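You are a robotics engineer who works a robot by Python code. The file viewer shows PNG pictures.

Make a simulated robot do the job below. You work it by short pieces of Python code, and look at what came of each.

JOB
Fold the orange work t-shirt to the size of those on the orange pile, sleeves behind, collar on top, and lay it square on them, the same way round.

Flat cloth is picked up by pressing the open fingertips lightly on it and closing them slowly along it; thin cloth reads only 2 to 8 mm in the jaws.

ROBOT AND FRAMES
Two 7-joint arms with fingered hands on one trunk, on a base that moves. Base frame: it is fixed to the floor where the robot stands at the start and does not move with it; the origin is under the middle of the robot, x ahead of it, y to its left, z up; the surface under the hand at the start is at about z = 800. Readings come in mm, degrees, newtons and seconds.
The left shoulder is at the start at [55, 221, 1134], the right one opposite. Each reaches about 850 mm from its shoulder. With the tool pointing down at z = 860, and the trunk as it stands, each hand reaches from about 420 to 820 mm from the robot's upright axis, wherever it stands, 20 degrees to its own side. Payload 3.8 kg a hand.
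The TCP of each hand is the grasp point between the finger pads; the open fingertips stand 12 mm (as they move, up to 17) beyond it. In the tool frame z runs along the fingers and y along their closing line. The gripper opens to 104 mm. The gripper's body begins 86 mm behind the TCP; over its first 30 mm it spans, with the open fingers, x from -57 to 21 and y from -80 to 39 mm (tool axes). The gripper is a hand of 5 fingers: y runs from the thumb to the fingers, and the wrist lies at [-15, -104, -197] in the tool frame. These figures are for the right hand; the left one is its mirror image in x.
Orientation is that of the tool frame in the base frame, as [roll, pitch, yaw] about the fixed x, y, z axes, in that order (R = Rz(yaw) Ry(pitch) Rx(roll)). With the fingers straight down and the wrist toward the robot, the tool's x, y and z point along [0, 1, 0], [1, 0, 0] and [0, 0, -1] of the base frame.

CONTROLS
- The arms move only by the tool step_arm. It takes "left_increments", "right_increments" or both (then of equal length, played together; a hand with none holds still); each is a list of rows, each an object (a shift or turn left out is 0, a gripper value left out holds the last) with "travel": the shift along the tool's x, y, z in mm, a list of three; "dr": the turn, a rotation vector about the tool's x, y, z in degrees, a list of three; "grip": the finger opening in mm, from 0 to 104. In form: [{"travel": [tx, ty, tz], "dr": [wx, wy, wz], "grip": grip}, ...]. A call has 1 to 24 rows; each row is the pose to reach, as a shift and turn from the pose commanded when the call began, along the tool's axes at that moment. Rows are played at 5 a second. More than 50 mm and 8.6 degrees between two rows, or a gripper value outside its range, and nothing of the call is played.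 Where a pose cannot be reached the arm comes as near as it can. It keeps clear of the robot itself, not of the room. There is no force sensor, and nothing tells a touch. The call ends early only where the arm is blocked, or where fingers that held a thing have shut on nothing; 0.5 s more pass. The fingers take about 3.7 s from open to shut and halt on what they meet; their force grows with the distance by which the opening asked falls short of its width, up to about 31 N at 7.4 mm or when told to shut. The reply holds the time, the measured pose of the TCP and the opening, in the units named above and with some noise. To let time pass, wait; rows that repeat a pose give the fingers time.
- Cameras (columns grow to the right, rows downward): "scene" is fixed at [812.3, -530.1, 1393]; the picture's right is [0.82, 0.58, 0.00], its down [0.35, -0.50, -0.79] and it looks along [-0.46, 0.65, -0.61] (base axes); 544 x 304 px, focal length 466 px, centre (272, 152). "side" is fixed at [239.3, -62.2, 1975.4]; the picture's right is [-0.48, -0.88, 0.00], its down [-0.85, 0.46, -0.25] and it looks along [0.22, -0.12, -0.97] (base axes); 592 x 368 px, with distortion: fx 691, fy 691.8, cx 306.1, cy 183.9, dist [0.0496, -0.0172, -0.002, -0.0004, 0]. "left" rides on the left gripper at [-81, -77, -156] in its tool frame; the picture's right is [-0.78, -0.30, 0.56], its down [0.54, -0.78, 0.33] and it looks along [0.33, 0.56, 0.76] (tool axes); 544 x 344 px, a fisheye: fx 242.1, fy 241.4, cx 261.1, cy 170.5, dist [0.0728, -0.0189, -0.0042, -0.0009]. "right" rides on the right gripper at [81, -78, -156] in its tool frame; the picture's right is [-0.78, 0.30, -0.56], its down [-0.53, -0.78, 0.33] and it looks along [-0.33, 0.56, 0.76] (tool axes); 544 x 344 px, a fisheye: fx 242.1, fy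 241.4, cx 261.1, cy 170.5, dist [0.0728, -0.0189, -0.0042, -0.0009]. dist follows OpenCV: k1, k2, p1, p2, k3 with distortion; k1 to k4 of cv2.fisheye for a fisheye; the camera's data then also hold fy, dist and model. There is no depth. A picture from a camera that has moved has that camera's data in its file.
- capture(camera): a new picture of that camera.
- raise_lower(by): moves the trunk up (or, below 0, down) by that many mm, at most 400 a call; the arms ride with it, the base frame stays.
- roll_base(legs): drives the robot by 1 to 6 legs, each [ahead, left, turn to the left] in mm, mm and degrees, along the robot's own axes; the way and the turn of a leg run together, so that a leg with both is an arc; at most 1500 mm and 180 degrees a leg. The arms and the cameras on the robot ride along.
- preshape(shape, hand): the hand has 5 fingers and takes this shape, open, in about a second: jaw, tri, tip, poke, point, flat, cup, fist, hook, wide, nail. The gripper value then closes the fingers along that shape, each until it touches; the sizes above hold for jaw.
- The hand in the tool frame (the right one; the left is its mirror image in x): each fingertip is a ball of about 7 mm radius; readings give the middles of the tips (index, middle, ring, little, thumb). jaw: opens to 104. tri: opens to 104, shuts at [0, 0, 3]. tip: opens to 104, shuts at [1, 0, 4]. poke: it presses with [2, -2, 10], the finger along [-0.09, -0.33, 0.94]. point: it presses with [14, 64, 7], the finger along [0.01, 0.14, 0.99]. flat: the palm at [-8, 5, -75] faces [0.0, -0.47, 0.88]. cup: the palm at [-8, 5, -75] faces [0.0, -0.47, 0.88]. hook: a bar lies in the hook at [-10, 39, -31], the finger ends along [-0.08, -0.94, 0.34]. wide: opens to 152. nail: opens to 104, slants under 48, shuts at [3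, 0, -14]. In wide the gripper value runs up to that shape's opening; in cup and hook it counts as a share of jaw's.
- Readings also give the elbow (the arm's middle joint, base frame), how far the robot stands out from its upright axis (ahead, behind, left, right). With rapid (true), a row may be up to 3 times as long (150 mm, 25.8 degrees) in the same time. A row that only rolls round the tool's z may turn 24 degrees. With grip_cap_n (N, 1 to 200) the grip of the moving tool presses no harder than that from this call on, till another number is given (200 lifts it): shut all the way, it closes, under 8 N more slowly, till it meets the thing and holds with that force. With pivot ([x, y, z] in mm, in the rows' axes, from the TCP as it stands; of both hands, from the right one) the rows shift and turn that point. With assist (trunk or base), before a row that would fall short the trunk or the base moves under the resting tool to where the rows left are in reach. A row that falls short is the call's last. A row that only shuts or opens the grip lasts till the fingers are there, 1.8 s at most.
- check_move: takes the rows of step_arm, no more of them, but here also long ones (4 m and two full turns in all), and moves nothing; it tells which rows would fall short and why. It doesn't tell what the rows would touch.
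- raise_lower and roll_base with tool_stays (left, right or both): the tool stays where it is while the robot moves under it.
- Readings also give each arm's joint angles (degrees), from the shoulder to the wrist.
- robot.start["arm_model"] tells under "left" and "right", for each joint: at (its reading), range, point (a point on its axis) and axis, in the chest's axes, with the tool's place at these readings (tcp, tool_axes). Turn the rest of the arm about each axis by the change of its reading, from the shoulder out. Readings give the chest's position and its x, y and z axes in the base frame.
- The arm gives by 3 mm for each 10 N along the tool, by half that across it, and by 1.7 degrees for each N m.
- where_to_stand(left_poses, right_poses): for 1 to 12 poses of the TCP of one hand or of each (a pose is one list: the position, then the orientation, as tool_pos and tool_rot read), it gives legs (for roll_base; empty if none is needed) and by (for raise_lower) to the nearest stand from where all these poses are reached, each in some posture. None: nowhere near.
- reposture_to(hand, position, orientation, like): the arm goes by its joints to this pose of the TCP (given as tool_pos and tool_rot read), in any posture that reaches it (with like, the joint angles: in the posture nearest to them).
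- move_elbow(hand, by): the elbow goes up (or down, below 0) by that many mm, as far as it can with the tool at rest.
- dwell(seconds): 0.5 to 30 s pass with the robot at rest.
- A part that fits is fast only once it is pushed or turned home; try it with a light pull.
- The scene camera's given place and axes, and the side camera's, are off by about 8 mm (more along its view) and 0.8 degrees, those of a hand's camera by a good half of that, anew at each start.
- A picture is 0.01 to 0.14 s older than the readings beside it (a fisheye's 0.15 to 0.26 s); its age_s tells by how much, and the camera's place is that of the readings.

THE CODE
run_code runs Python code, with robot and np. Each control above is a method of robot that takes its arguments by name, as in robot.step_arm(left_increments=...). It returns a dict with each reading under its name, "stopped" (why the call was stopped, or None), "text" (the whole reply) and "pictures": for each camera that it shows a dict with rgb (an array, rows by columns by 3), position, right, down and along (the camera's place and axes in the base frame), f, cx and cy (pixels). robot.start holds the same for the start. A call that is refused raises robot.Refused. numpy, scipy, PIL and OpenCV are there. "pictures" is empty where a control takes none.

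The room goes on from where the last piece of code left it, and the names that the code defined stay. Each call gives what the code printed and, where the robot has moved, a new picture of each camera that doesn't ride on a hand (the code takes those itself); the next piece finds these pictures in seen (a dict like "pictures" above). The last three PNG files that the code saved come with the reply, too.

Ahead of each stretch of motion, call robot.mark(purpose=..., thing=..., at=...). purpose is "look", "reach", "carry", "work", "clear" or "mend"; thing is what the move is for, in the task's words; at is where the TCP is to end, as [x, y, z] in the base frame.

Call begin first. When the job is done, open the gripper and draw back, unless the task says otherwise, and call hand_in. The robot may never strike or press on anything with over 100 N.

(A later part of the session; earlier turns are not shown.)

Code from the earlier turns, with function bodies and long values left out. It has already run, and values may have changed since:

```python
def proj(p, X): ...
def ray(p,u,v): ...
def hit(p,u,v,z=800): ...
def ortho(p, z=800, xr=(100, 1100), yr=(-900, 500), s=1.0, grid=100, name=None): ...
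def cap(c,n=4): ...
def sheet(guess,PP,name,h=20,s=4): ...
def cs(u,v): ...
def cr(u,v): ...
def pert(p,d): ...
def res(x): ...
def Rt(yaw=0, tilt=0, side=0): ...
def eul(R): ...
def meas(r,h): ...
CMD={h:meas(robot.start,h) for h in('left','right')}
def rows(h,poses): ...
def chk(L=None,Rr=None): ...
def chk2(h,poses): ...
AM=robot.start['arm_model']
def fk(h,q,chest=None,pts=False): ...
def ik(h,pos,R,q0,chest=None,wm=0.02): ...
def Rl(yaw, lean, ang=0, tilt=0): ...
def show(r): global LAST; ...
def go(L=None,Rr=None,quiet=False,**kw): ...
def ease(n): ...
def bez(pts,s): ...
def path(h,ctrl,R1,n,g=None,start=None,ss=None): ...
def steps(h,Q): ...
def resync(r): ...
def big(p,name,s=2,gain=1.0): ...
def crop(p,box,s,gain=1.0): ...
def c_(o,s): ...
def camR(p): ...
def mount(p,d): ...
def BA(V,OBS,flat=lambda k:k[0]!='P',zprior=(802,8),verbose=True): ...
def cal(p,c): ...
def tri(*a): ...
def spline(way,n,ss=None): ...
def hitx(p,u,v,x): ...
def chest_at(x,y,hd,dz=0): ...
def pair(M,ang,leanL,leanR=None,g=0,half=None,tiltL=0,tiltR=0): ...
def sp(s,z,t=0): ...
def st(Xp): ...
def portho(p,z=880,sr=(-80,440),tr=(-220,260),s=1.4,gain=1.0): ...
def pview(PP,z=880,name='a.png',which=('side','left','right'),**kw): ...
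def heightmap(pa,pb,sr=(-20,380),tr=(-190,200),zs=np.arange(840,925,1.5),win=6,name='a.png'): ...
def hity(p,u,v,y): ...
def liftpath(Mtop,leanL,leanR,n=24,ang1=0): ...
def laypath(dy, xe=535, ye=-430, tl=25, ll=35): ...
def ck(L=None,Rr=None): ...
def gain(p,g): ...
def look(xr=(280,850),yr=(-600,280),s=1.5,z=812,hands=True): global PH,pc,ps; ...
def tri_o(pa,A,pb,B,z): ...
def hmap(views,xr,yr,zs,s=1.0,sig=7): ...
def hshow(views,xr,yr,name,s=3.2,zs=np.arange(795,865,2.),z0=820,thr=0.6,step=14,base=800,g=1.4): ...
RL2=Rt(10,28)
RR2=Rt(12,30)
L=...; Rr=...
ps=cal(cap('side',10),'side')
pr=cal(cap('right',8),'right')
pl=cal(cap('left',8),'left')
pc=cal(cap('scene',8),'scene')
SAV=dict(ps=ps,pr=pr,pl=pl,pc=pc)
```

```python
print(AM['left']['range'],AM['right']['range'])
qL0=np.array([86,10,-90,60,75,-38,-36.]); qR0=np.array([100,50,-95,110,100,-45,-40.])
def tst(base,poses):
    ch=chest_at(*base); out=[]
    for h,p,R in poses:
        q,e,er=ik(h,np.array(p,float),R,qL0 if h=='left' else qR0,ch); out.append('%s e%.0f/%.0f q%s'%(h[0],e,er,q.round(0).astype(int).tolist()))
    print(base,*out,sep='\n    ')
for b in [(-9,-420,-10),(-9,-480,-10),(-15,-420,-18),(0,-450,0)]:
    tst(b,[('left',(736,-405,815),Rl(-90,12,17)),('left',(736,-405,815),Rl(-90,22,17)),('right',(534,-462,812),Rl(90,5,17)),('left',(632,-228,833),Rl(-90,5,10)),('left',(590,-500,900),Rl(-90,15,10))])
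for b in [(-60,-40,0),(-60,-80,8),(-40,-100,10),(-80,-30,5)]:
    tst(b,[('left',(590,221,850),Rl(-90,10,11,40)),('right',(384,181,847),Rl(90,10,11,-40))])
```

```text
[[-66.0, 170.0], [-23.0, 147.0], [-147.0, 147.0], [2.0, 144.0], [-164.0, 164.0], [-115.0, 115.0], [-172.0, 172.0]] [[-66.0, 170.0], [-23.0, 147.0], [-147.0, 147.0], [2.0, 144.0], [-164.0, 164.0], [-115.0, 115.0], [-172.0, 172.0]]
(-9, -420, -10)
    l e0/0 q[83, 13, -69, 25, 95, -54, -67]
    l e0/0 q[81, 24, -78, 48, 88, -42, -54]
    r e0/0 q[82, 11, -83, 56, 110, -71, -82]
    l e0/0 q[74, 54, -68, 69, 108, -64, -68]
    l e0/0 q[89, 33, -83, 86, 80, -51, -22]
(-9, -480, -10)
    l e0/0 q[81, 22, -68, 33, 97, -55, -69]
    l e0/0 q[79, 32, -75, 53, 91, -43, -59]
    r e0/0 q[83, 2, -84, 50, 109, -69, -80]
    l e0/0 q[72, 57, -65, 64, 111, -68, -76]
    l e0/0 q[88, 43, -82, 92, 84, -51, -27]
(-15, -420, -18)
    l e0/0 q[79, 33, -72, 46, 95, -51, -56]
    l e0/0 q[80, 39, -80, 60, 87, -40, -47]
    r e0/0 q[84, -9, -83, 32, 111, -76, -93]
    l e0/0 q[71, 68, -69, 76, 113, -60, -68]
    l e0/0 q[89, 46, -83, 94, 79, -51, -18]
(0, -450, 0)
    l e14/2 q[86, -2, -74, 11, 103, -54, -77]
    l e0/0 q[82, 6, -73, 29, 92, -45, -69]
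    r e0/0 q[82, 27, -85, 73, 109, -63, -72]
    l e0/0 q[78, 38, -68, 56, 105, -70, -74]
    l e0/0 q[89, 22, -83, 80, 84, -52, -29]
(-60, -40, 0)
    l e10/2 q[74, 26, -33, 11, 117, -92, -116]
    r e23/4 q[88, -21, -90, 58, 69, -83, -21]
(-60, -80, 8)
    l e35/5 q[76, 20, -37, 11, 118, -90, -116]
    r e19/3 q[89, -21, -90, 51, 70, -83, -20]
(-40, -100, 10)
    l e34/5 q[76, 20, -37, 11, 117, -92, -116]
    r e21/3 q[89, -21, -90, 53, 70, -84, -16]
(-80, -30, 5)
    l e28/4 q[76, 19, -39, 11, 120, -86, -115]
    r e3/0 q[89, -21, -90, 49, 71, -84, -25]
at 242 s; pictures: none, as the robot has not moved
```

```python
for b in [(-9,-100,0),(-9,-60,0),(-9,-60,-10),(-9,-20,-10),(-30,-40,0)]:
    tst(b,[('left',(613,90,855),Rl(-90,20,11,35)),('right',(407,50,852),Rl(90,10,11,-30))])
tst((-9,-420,-10),[('left',(720,-385,1075),Rl(-90,30,15,10)),('right',(518,-440,1072),Rl(90,15,15,-10))])
```

```text
(-9, -100, 0)
    l e0/0 q[50, 36, -28, 62, 116, -71, -103]
    r e0/0 q[98, -5, -99, 82, 82, -72, -13]
(-9, -60, 0)
    l e0/0 q[49, 34, -30, 66, 114, -66, -100]
    r e0/0 q[100, 3, -100, 91, 82, -71, -12]
(-9, -60, -10)
    l e0/0 q[33, 44, -14, 77, 114, -65, -97]
    r e0/0 q[96, -9, -97, 81, 81, -73, -20]
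(-9, -20, -10)
    l e0/0 q[34, 43, -19, 80, 113, -59, -94]
    r e0/0 q[99, -2, -99, 89, 83, -71, -19]
(-30, -40, 0)
    l e0/0 q[54, 30, -33, 59, 113, -66, -101]
    r e0/0 q[100, 6, -101, 90, 83, -70, -16]
(-9, -420, -10)
    l e0/0 q[98, 39, -70, 70, 93, -55, -50]
    r e0/0 q[111, 16, -82, 75, 112, -76, -57]
at 242 s; pictures: none, as the robot has not moved
```

```python
robot.mark(purpose='reach',thing='orange work t-shirt',at=[632,-228,833])
r=robot.roll_base(legs=[[-14,-203,0],[0,0,-10]]); resync(r); show(r)
RLc=Rl(-90,5,5); n=13
L=path('left',[np.array([625,-215,960.]),np.array([631,-227,885.])],RLc,n,g=34)
Rr=path('right',[np.array([450,-640,1000.])],Rl(90,5,5),n,g=50)
print(steps('left',L),steps('right',Rr))
if max(steps('left',L)[1],steps('right',Rr)[1])>8.5:
    n=16; L=path('left',[np.array([625,-215,960.]),np.array([631,-227,885.])],RLc,n,g=34); Rr=path('right',[np.array([450,-640,1000.])],Rl(90,5,5),n,g=50)
if ck(L,Rr):
    r=go(L,Rr)
    look(xr=(300,860),yr=(-560,260),s=1.6)
```

```text
t 244.8 stopped None base [-11.7, -419.6, -9.6] chest [5.1, -424.0, 1138.7]
left [576.3, -67.4, 978.6] [174.8, 0.0, 70.2] gap 43.7 err [0. 0. 0.] q [94.7, 92.2, -80.3, 102.5, 90.9, -53.0, 0.5] elb [150.0, 72.0, 1136.1]
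   tips [[-5.7, 29.8, 3.6], [11.4, 30.5, 4.7], [28.2, 30.2, 0.8], [43.6, 31.5, -11.3], [-0.3, -30.4, 2.8]]
right [489.1, -793.0, 1000.1] [174.9, -0.1, 90.2] gap 45.9 err [0. 0. 0.] q [114.2, 73.7, -97.9, 111.4, 75.0, -57.8, 33.0] elb [65.0, -935.9, 1157.0]
   tips [[6.1, 29.9, 3.9], [-11.6, 30.0, 4.0], [-28.6, 30.7, -0.1], [-42.8, 31.2, -12.2], [0.8, -31.2, 3.2]]
(np.float64(21.661868890698237), np.float64(6.877200387402644)) (np.float64(16.624239349653052), np.float64(9.978792613624263))
every row is in reach
t 248.5 stopped None base [-11.7, -419.8, -9.6] chest [5.4, -425.2, 1137.8]
left [631.2, -227.9, 885.2] [179.8, -4.9, 5.1] gap 32.9 err [ 0.2 -0.9  0.2] q [87.2, 55.0, -79.6, 67.9, 116.4, -68.6, -71.3] elb [305.1, -27.0, 1097.9]
   tips [[-4.8, 23.7, 3.6], [11.0, 23.7, 3.3], [28.3, 25.4, 1.3], [43.4, 27.0, -12.1], [0.4, -24.2, 2.9]]
right [450.0, -640.6, 999.9] [179.8, 5.1, -174.8] gap 48.8 err [ 0.  -0.6 -0.1] q [105.9, 52.5, -88.3, 94.4, 126.1, -76.0, -66.6] elb [166.1, -894.0, 1156.9]
   tips [[5.4, 32.2, 4.1], [-11.7, 32.6, 4.2], [-27.5, 32.2, -0.8], [-43.2, 35.1, -11.6], [-0.4, -33.1, 3.4]]
at 249 s; pictures: scene, side, a.png, c.png
```

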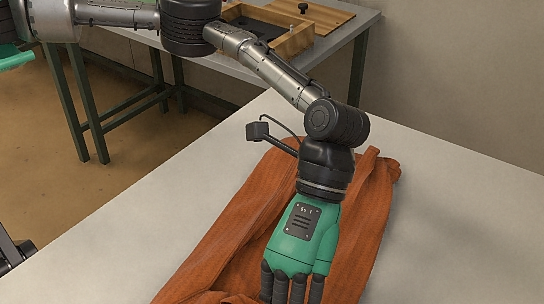

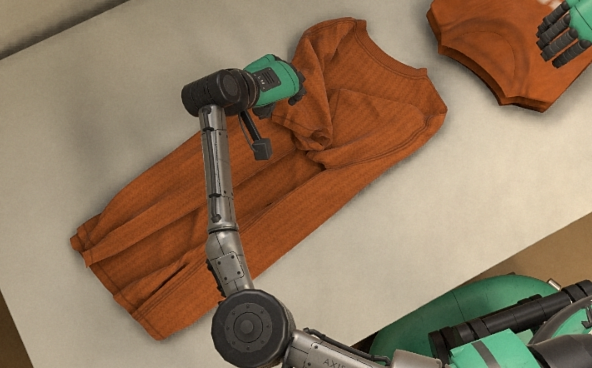

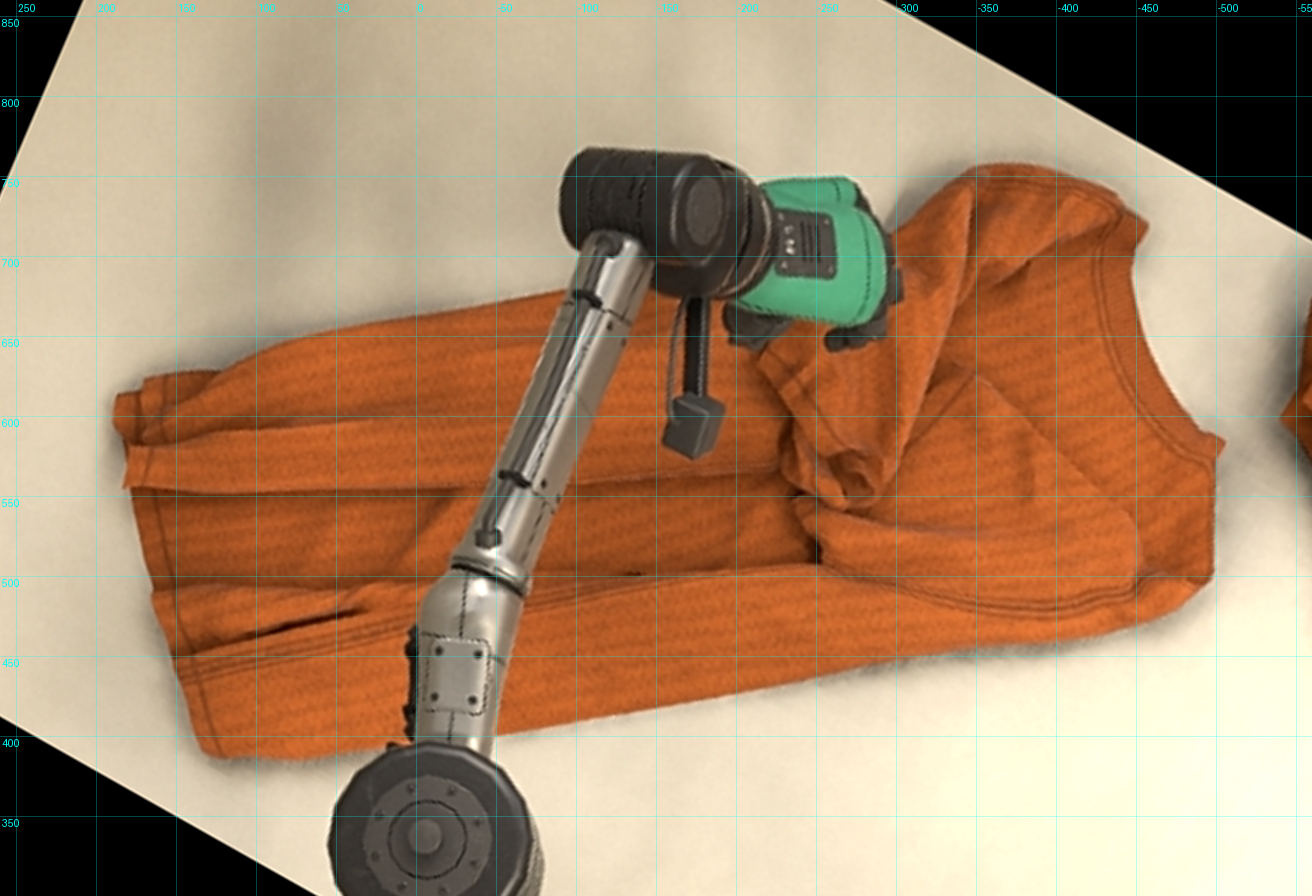

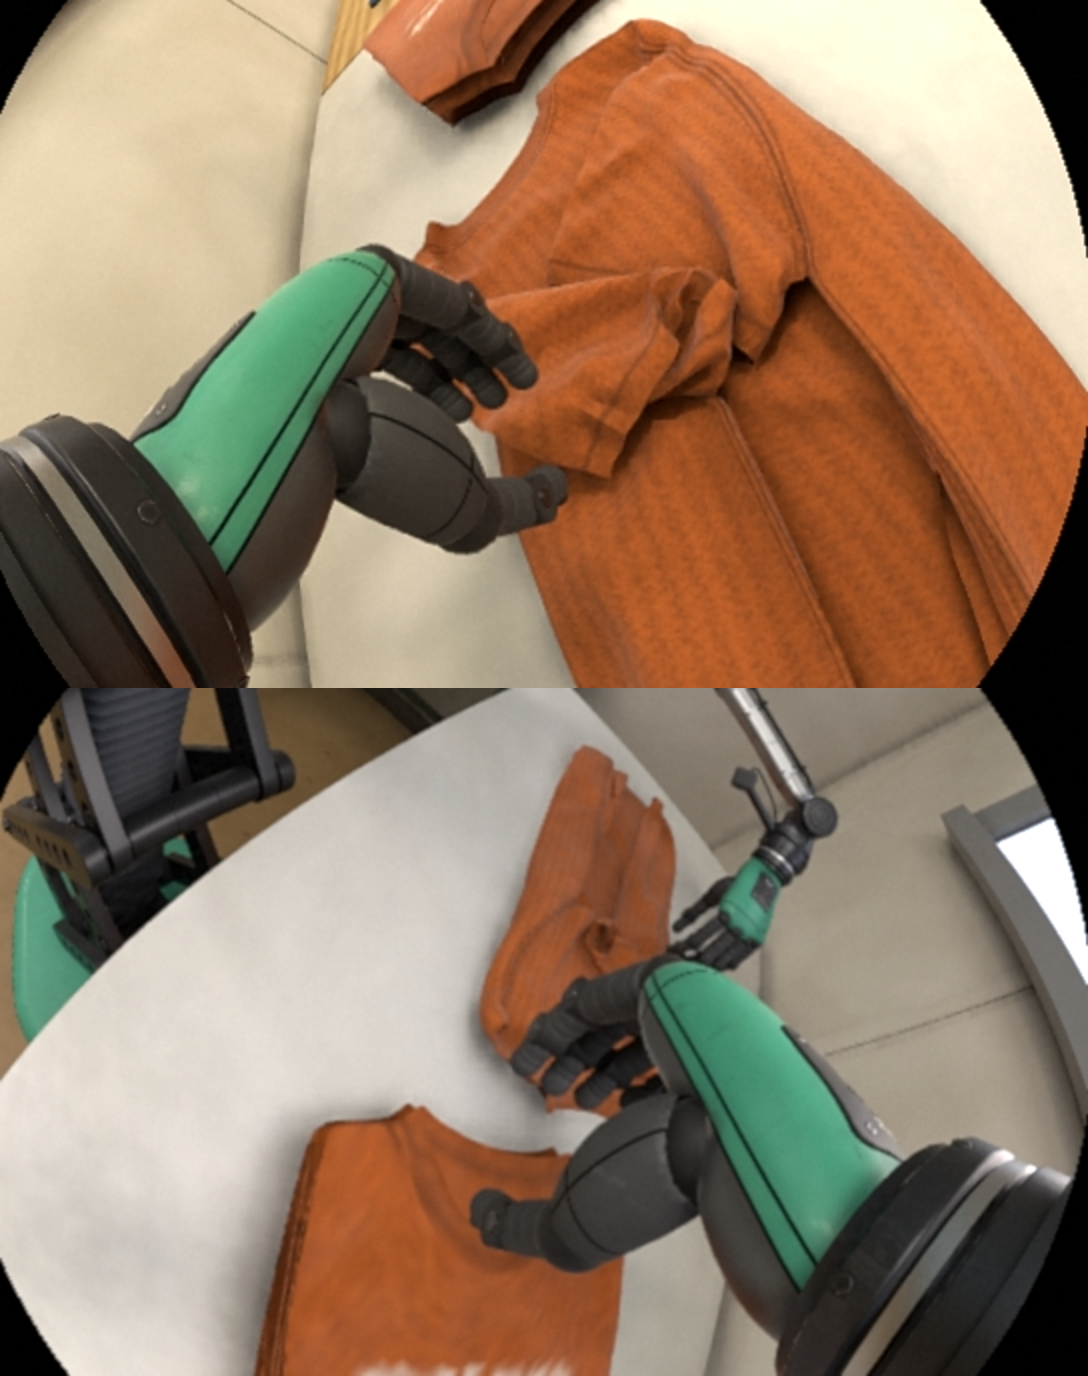

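```python
pl2=cal(cap('left',6),'left')
print(tri((pl2,(304.5,238)),(SAV['ps'],proj(SAV['ps'],np.array([631,-212,820.])))))
print(tri((pl2,(304.5,238)),(SAV['ps'],proj(SAV['ps'],np.array([631,-212,820.]))),(SAV['pr'],proj(SAV['pr'],np.array([635,-213,820.])))))
hshow([pl2,SAV['ps'],SAV['pr']],(540,700),(-300,-140),'a.png',s=7,step=8,thr=0.45,z0=828,g=1.3);
```

```text
(array([ 630.6, -210.7,  823.5]), [array([ 0.4, -1.1]), array([-0.6, -0.2])])
(array([ 633.8, -212. ,  818.3]), [array([-0.1, -0.7]), array([-0.7, -1. ]), array([-1. ,  0.7])])
at 249 s; pictures: a.png
```

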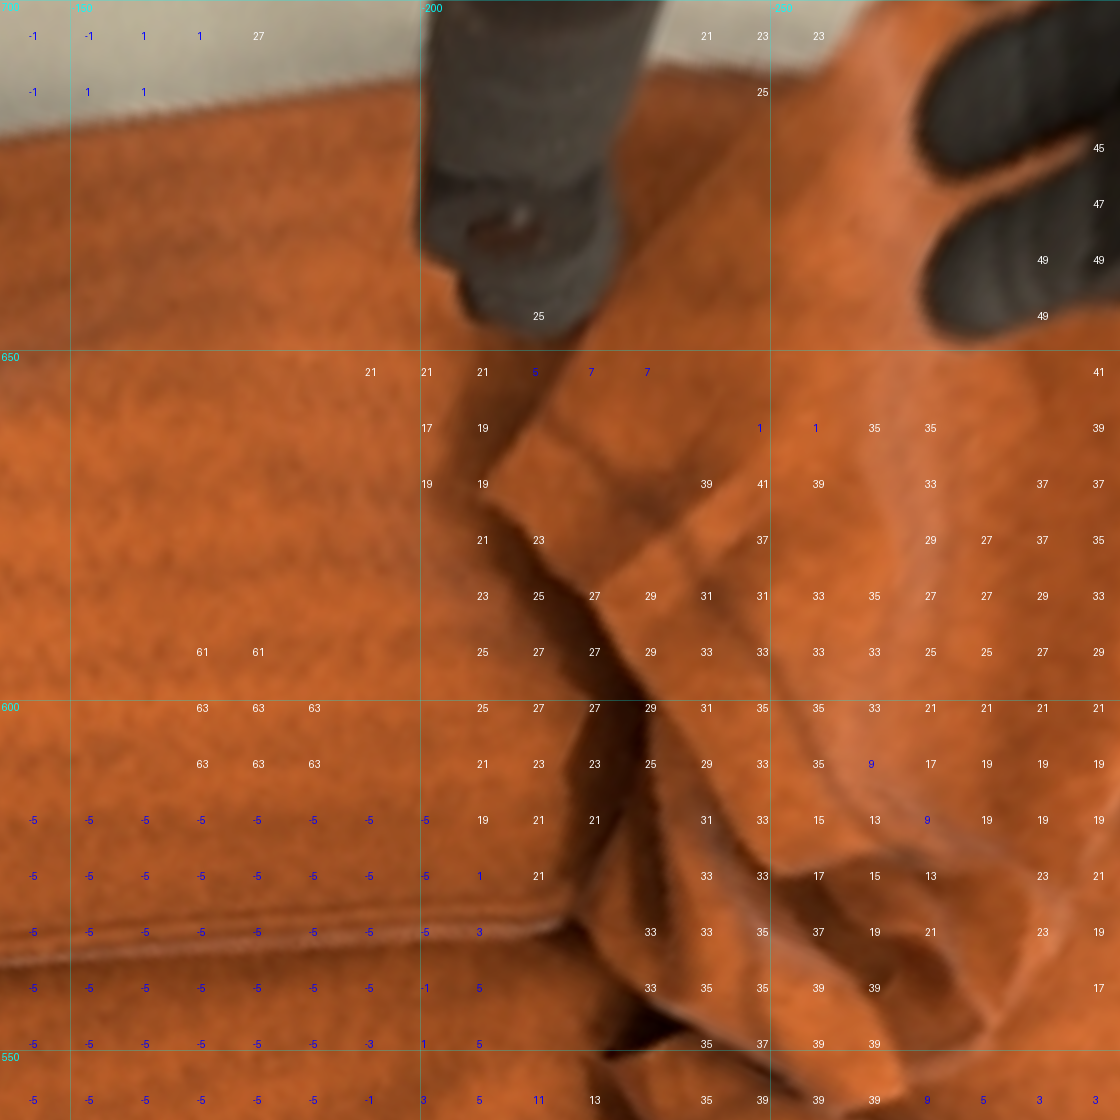

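```python
P=np.array([635,-234,830.5])
L=path('left',[P+[0,2,30],P],RLc,5,g=34)+[(P,RLc,g) for g in (22,13,6,0,0)]
robot.mark(purpose='reach',thing='orange work t-shirt',at=list(P))
r=go(L,None)
robot.mark(purpose='work',thing='orange work t-shirt',at=[620,-330,920])
L=path('left',[P+[0,-10,70],np.array([620,-330,920.])],Rl(-90,8,5),8,g=0)
r=go(L,None)
if r['stopped']: resync(r)
look(xr=(400,860),yr=(-560,0),s=2.2)
```

```text
t 251.6 stopped None base [-11.7, -419.8, -9.6] chest [5.6, -425.1, 1137.8]
left [634.8, -234.2, 830.5] [179.8, -4.9, 5.2] gap 5.9 err [-0.2 -0.2  0. ] q [81.4, 51.9, -79.0, 63.9, 116.0, -64.4, -75.3] elb [310.1, -39.1, 1075.1]
   tips [[-13.8, 5.6, 2.5], [10.2, 6.6, 1.3], [27.6, 7.0, 0.0], [42.8, 7.7, -11.7], [-0.7, 6.6, -5.3]]
right [450.2, -640.6, 999.7] [179.9, 5.1, -174.8] gap 48.8 err [ 0.2 -0.6 -0.3] q [105.9, 52.6, -88.3, 94.4, 126.1, -76.0, -66.6] elb [165.8, -894.9, 1156.2]
   tips [[5.4, 32.2, 4.1], [-11.7, 32.6, 4.2], [-27.5, 32.2, -0.8], [-43.2, 35.1, -11.6], [-0.4, -33.1, 3.4]]
t 253.8 stopped None base [-11.7, -419.7, -9.6] chest [5.1, -425.1, 1138.8]
left [620.3, -330.9, 920.5] [-180.0, -8.1, 5.1] gap 1.5 err [ 0.3 -0.9  0.5] q [91.9, 50.1, -81.8, 79.0, 109.0, -61.9, -55.0] elb [322.1, -47.0, 1111.0]
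   tips [[-6.2, 9.6, 4.4], [12.7, 8.7, 4.7], [27.8, 2.7, 1.3], [43.2, 4.8, -12.2], [1.6, 8.9, -4.6]]
right [450.1, -640.6, 999.7] [179.9, 5.1, -174.8] gap 48.8 err [ 0.1 -0.6 -0.3] q [105.8, 52.5, -88.4, 94.4, 126.0, -75.9, -66.7] elb [166.0, -893.9, 1157.1]
   tips [[5.4, 32.2, 4.1], [-11.7, 32.6, 4.2], [-27.5, 32.2, -0.8], [-43.2, 35.1, -11.6], [-0.4, -33.1, 3.4]]
at 258 s; pictures: scene, side, a.png, c.png
```

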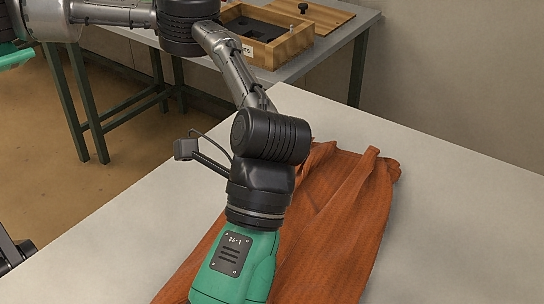

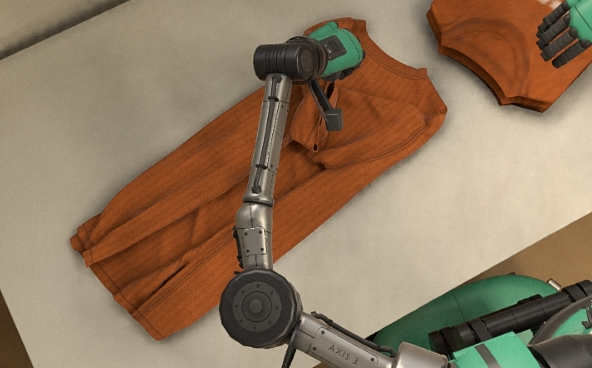

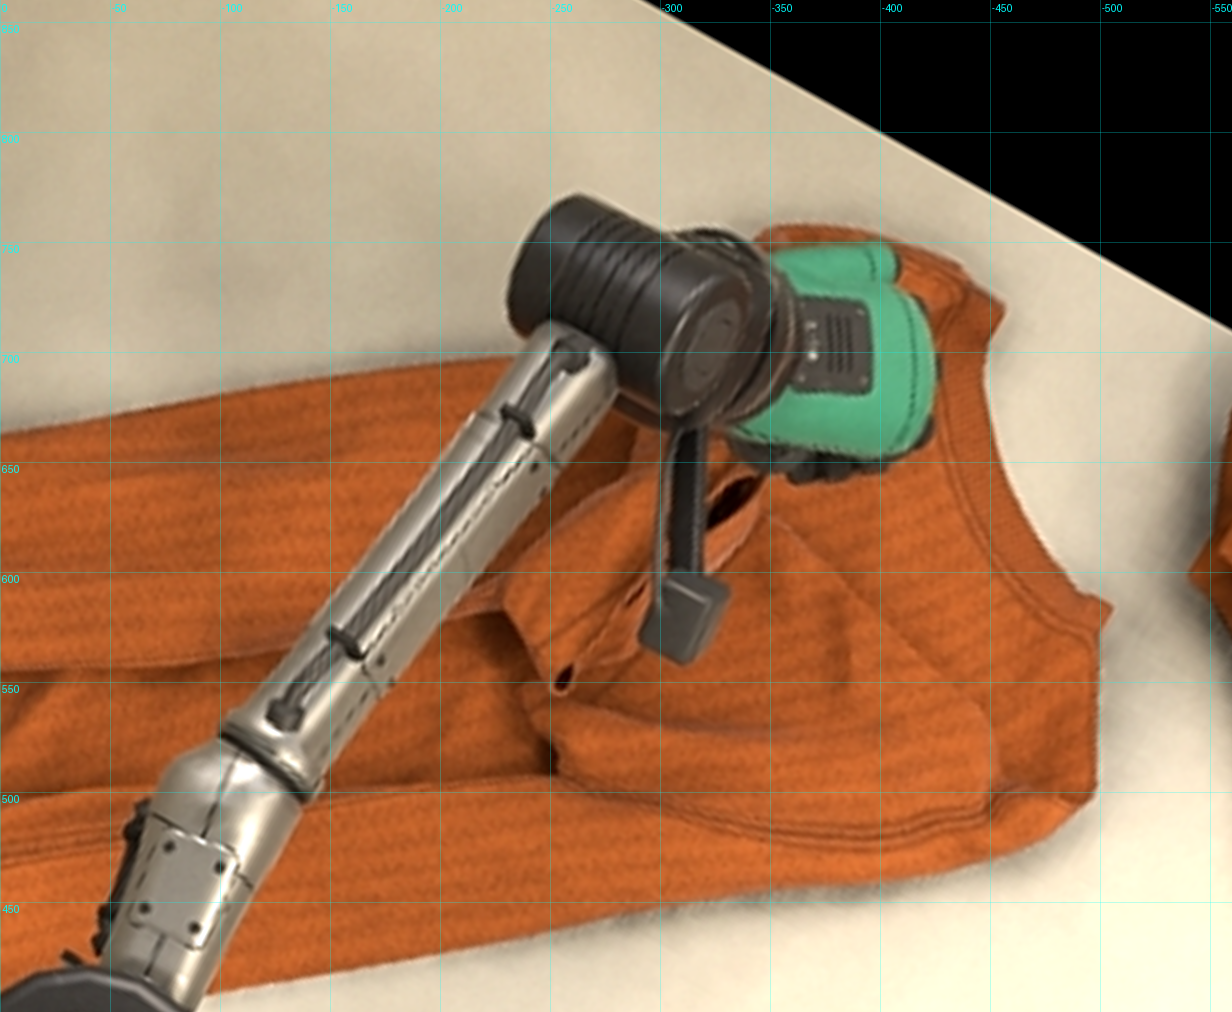

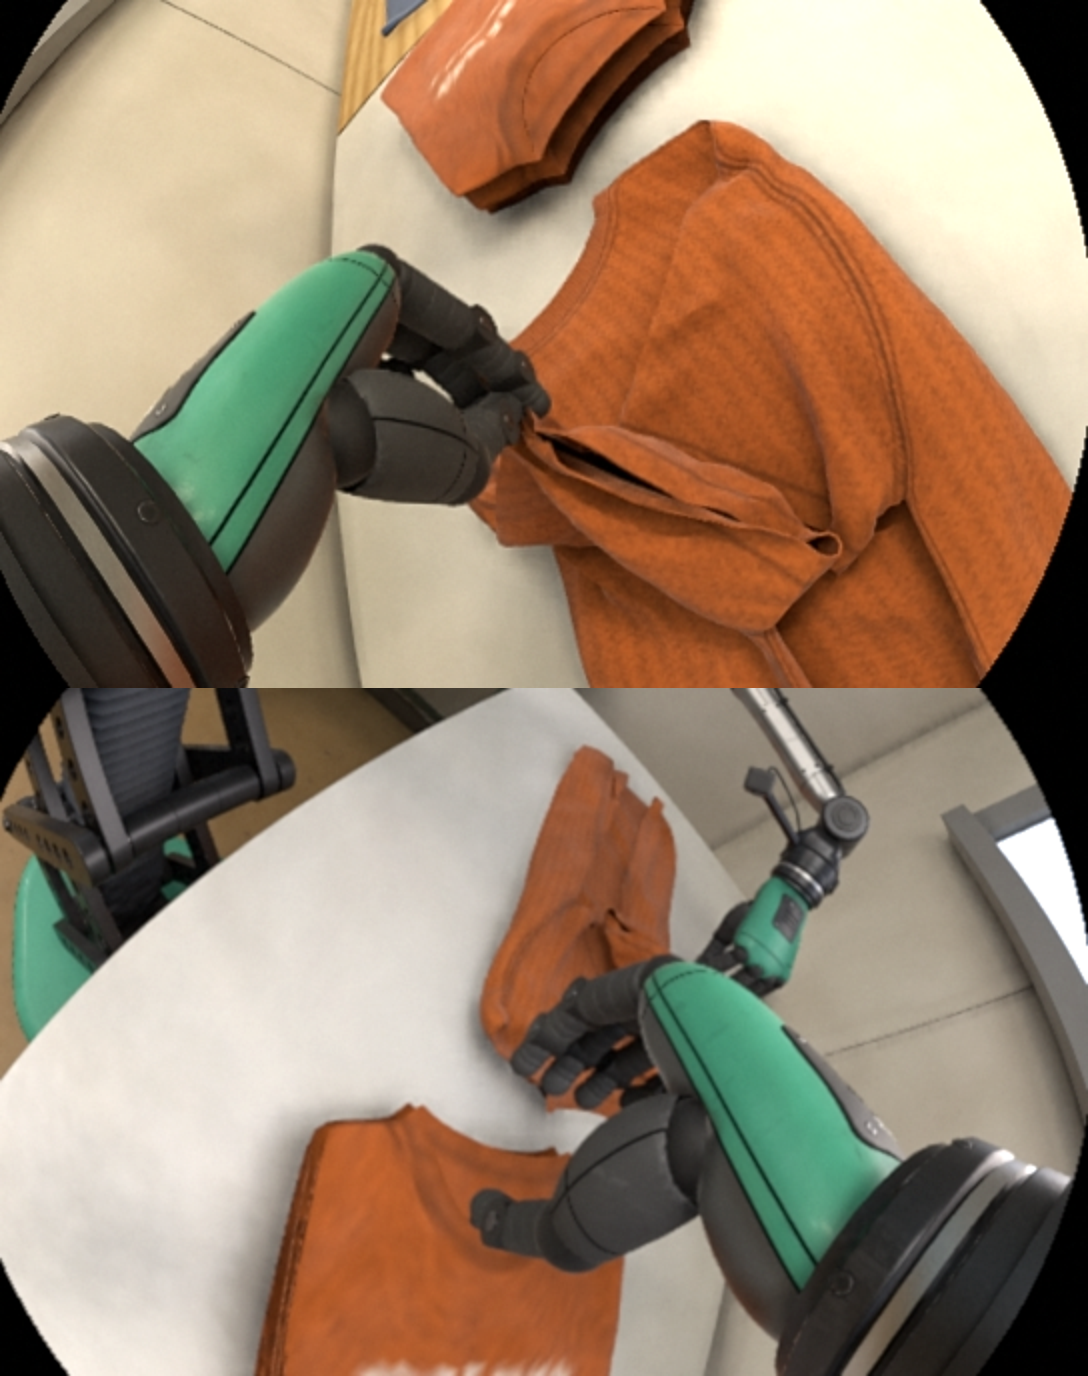

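```python
RLd=Rl(-90,15,5,-10)
L=path('left',[np.array([590,-395,905.]),np.array([574,-402,832.])],RLd,8,g=0)
robot.mark(purpose='work',thing='orange work t-shirt',at=[574,-402,832])
if ck(L,None):
    r=go(L,None,quiet=True)
    pL=CMD['left'][0]
    L=[(pL+[-1,-2,1],RLd,14),(pL+[-4,-5,6],RLd,28),(pL+[-8,-8,18],RLd,38)]
    L+=path('left',[pL+[-5,-10,110],np.array([725,-400,930.])],Rl(-90,14,17),11,g=50,start=L[-1][:2])
    Rr=[(CMD['right'][0],CMD['right'][1],50)]*6+path('right',[np.array([480,-500,985.]),np.array([485,-478,930.])],Rl(90,5,17),8,g=50)
    if ck(L,Rr):
        robot.mark(purpose='reach',thing='orange work t-shirt',at=[725,-400,930])
        r=go(L,Rr)
        if r['stopped']: resync(r)
        look(xr=(400,860),yr=(-560,0),s=2.2)
```

```text
every row is in reach
every row is in reach
t 264.1 stopped None base [-11.7, -419.8, -9.6] chest [5.2, -425.0, 1139.1]
left [725.7, -400.7, 929.6] [-179.8, -14.1, 16.9] gap 50.0 err [ 0.7 -0.7 -0.4] q [94.6, 25.8, -81.5, 48.5, 99.8, -56.7, -50.6] elb [370.0, -162.0, 1116.1]
   tips [[-7.0, 31.3, 3.7], [10.9, 31.9, 3.7], [28.0, 33.0, 0.0], [42.1, 34.0, -11.7], [-0.3, -33.2, 2.5]]
right [484.5, -478.3, 929.5] [179.9, 5.1, -162.8] gap 48.8 err [-0.5 -0.3 -0.5] q [99.5, 25.2, -91.6, 80.6, 122.9, -68.4, -70.0] elb [262.1, -793.1, 1134.9]
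   tips [[5.4, 32.2, 4.1], [-11.7, 32.6, 4.2], [-27.5, 32.2, -0.8], [-43.2, 35.1, -11.6], [-0.4, -33.1, 3.4]]
at 264 s; pictures: scene, side, a.png, c.png
```

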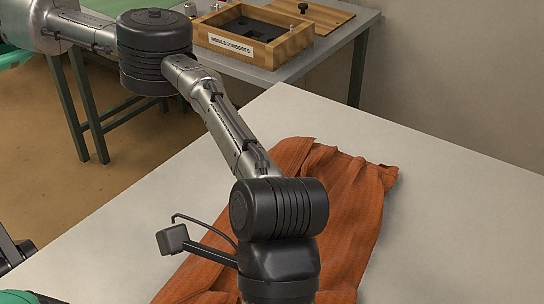

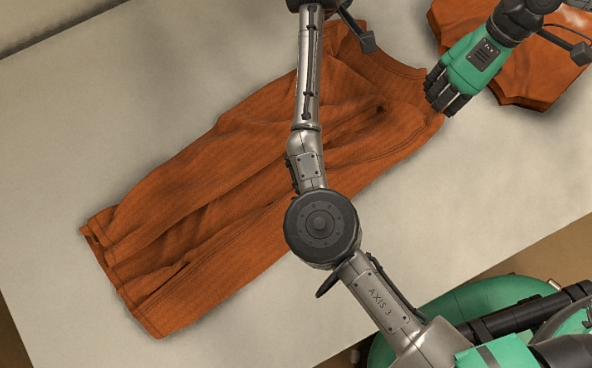

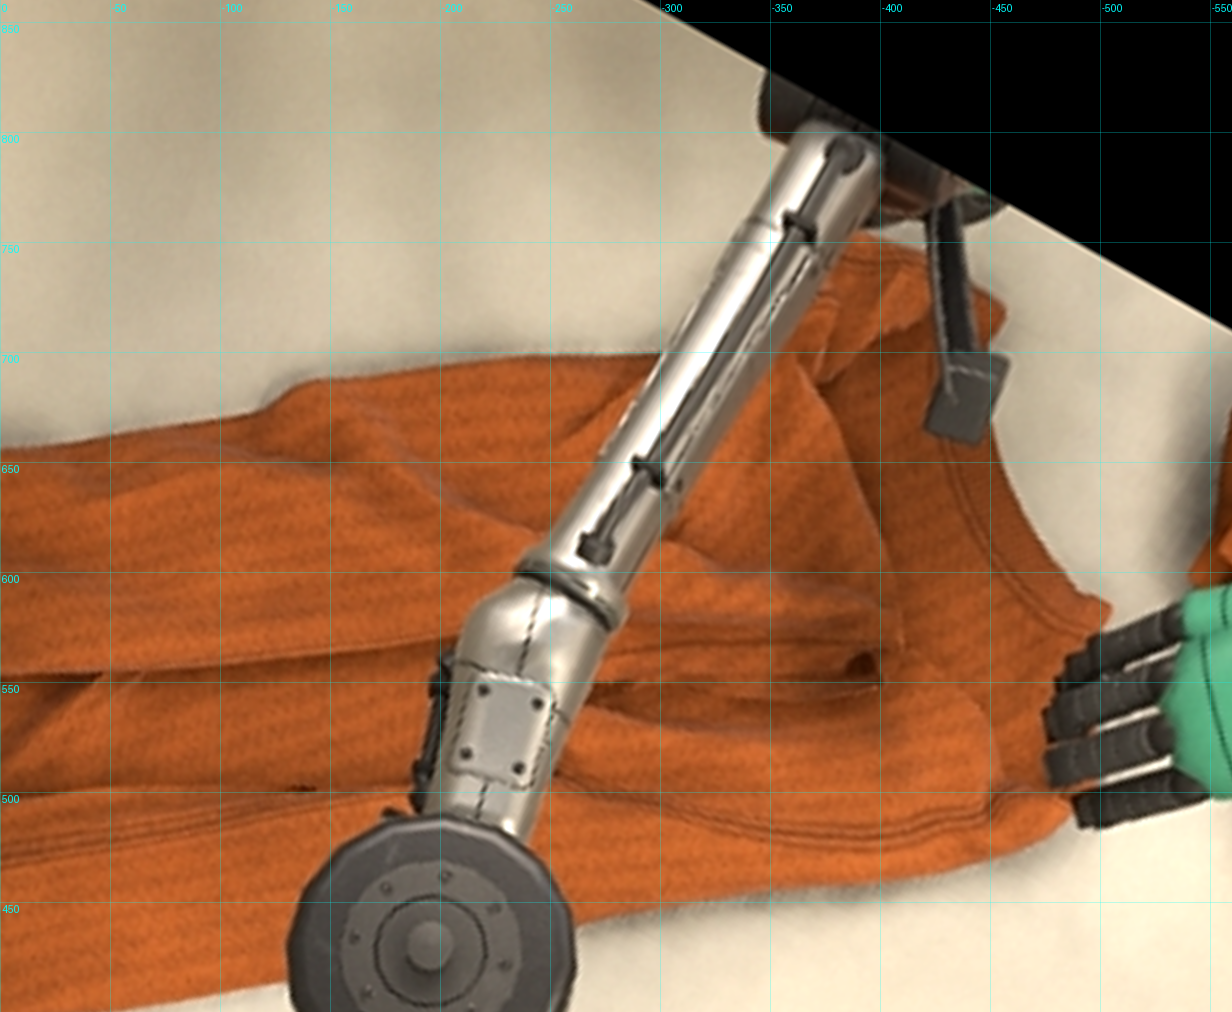

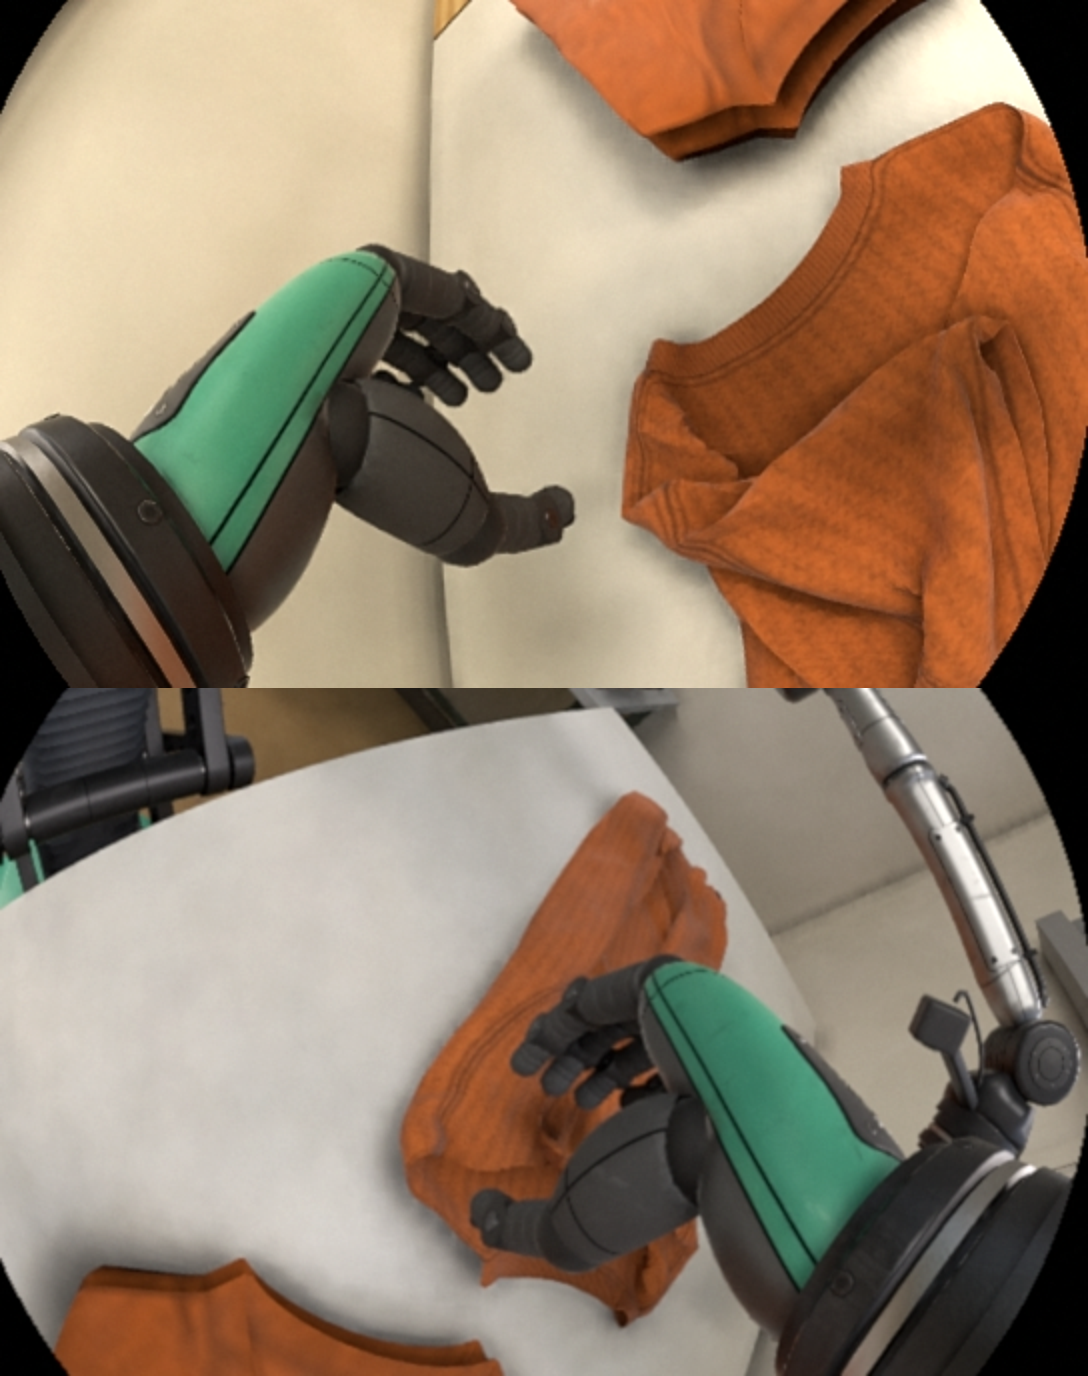

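```python
pl=cal(cap('left',6),'left'); pr=cal(cap('right',6),'right'); ps=cal(cap('side',6),'side')
ortho(gain(pl,1.3),z=820,xr=(440,790),yr=(-530,-220),s=3.6,grid=25,name='a.png')
ortho(gain(pr,1.5),z=820,xr=(420,790),yr=(-530,-220),s=3.4,grid=25,name='b.png')
ortho(gain(ps,1.3),z=815,xr=(330,800),yr=(-540,220),s=1.7,grid=50,name='c.png')
```

```text
at 264 s; pictures: a.png, b.png, c.png
```

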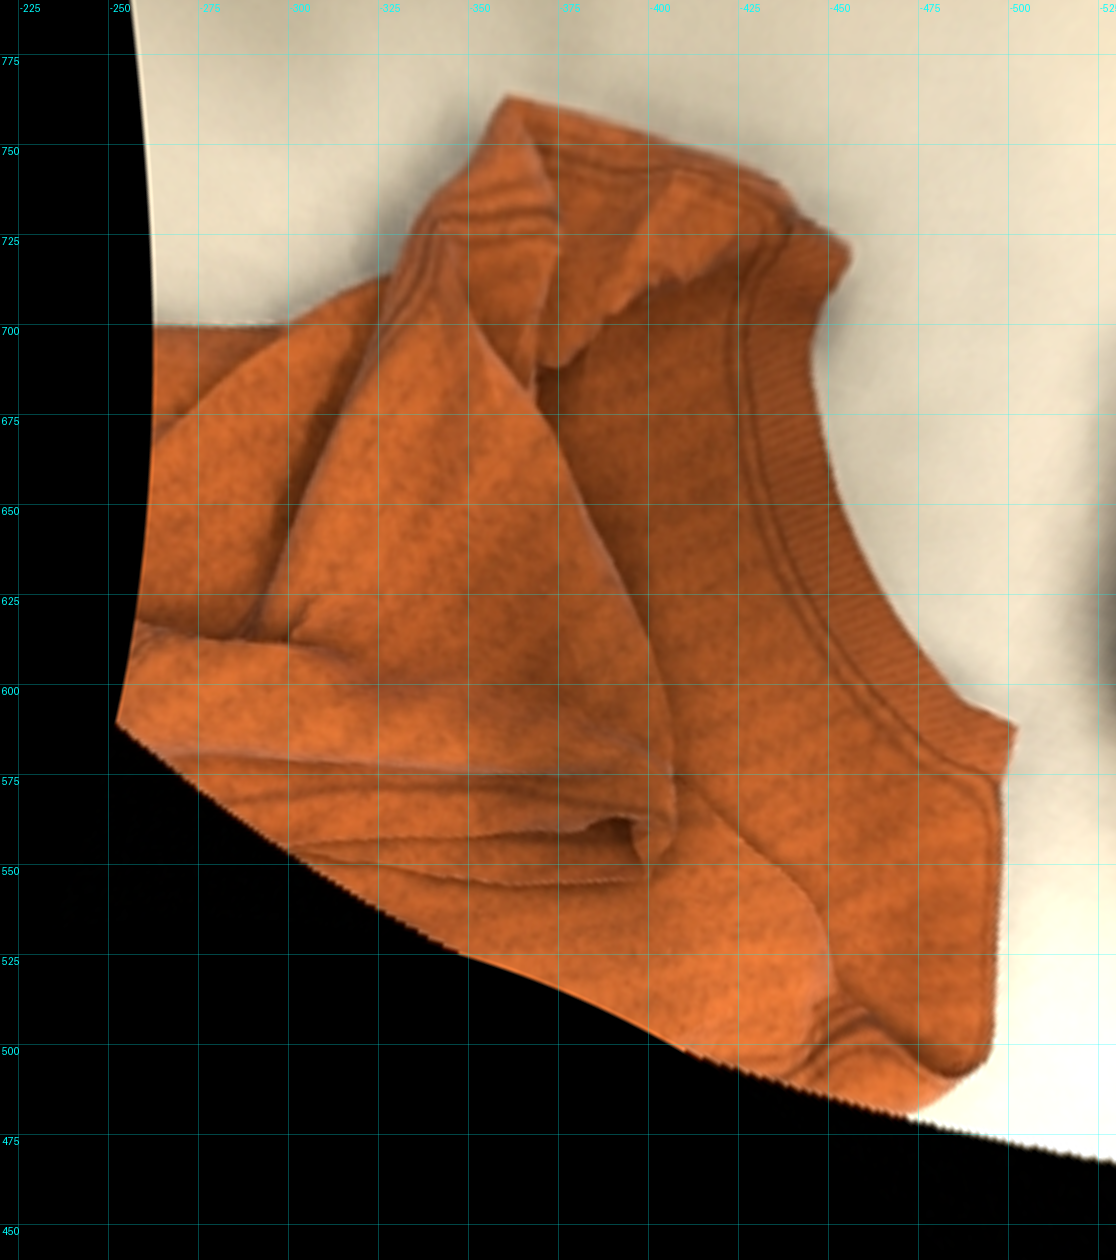

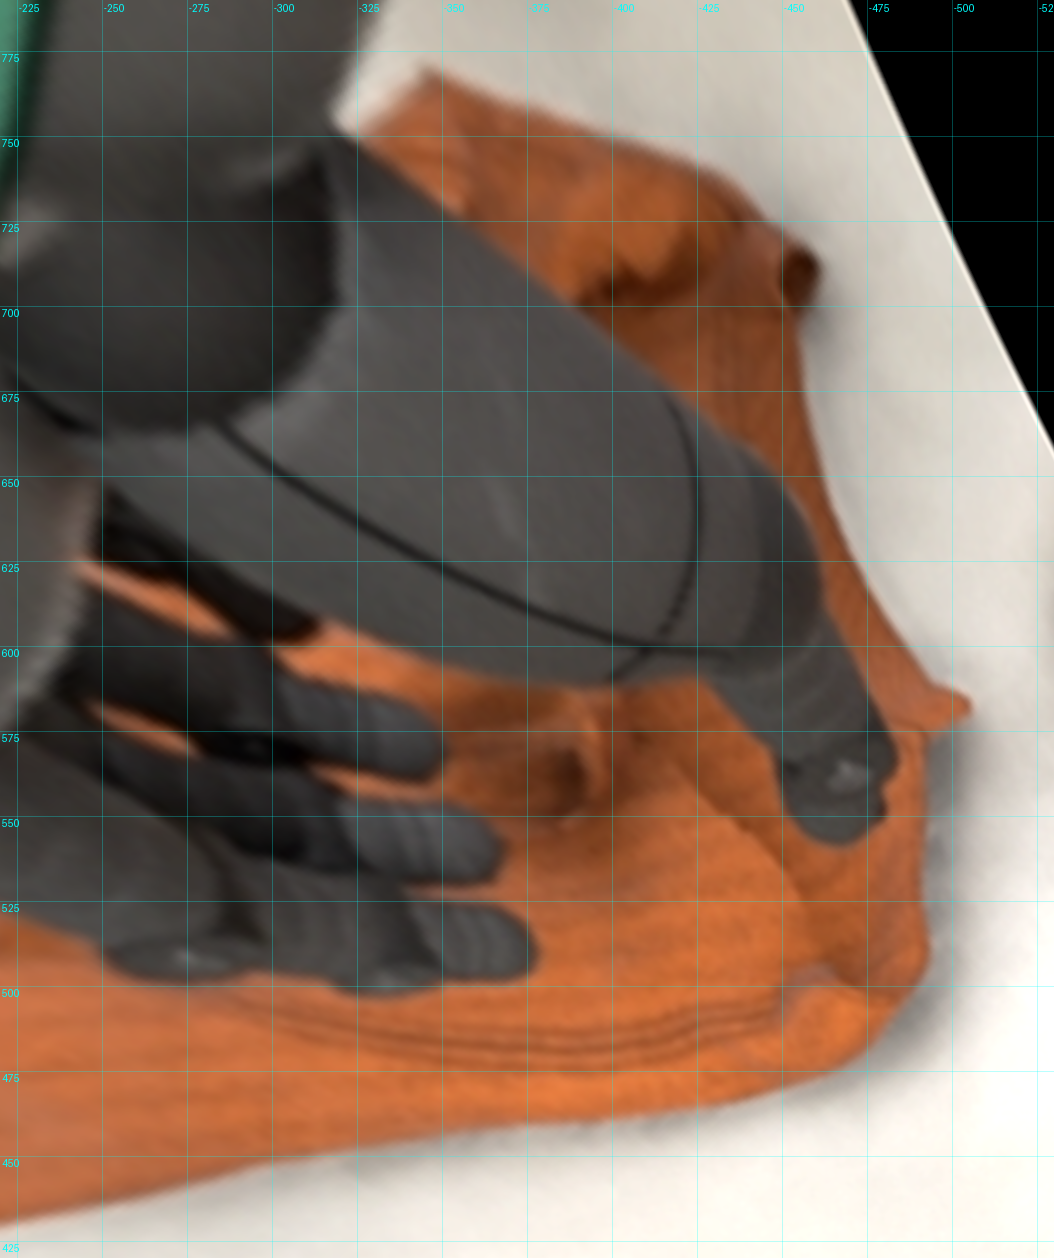

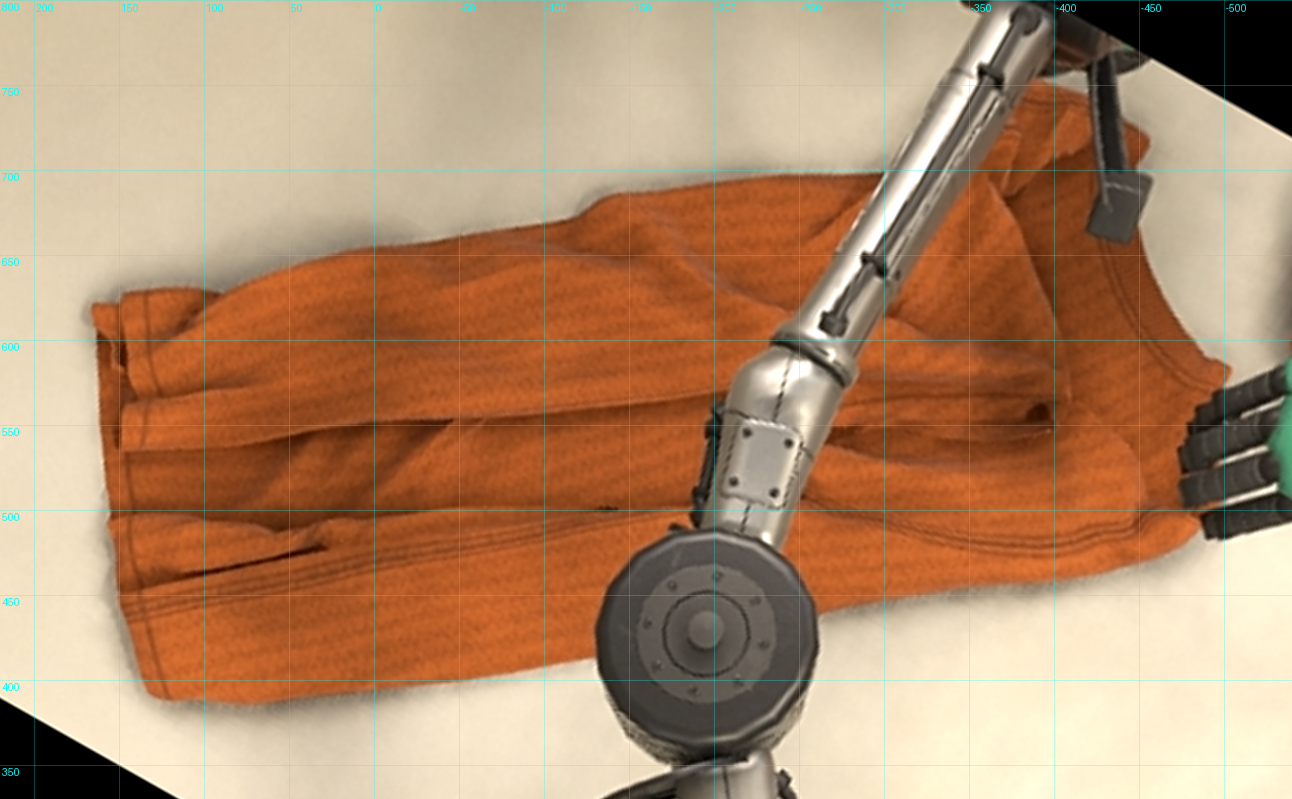

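```python
RLs=Rl(-90,14,17); RRs=Rl(90,4,17); RRt=Rl(90,4,17,-15)
PL=np.array([724,-390,815.5]); PR=np.array([534,-456,812.5])
Rr=path('right',[np.array([486,-470,880.]),np.array([488,-467,825.])],RRt,6,g=50)
Rr+=[(np.array([488+46*s,-467+13*s,825.]),RRt,50) for s in (0.2,0.45,0.7,0.9)]
Rr+=[(np.array([534,-455,821.]),Rl(90,4,17,-9),50),(np.array([534,-456,816.]),Rl(90,4,17,-3),50),(PR,RRs,50)]
L=path('left',[PL+[0,-2,60],PL],RLs,13,g=50)
if ck(L,Rr):
    robot.mark(purpose='reach',thing='orange work t-shirt',at=list(PR))
    r=go(L,Rr)
    if r['stopped']: resync(r)
    look(xr=(400,860),yr=(-560,0),s=2.2)
```

```text
every row is in reach
t 267.2 stopped None base [-11.7, -419.8, -9.6] chest [3.8, -425.2, 1138.6]
left [723.3, -390.8, 818.8] [-179.7, -14.3, 16.9] gap 50.0 err [-0.7 -0.8  3.3] q [84.4, 23.9, -81.8, 43.3, 100.9, -47.8, -58.5] elb [363.9, -170.0, 1065.9]
   tips [[-7.0, 31.3, 3.7], [10.9, 31.9, 3.7], [28.0, 33.0, 0.0], [42.1, 34.0, -11.7], [1.3, -32.7, 2.9]]
right [533.2, -457.0, 813.4] [179.7, 4.1, -163.0] gap 48.8 err [-0.8 -1.   0.9] q [87.9, 9.6, -93.4, 53.6, 121.5, -67.4, -84.5] elb [285.2, -717.9, 1074.0]
   tips [[6.9, 30.5, 3.7], [-11.3, 31.6, 3.9], [-27.5, 32.2, -0.8], [-43.2, 35.1, -11.6], [-0.4, -33.1, 3.4]]
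at 267 s; pictures: scene, side, a.png, c.png
```

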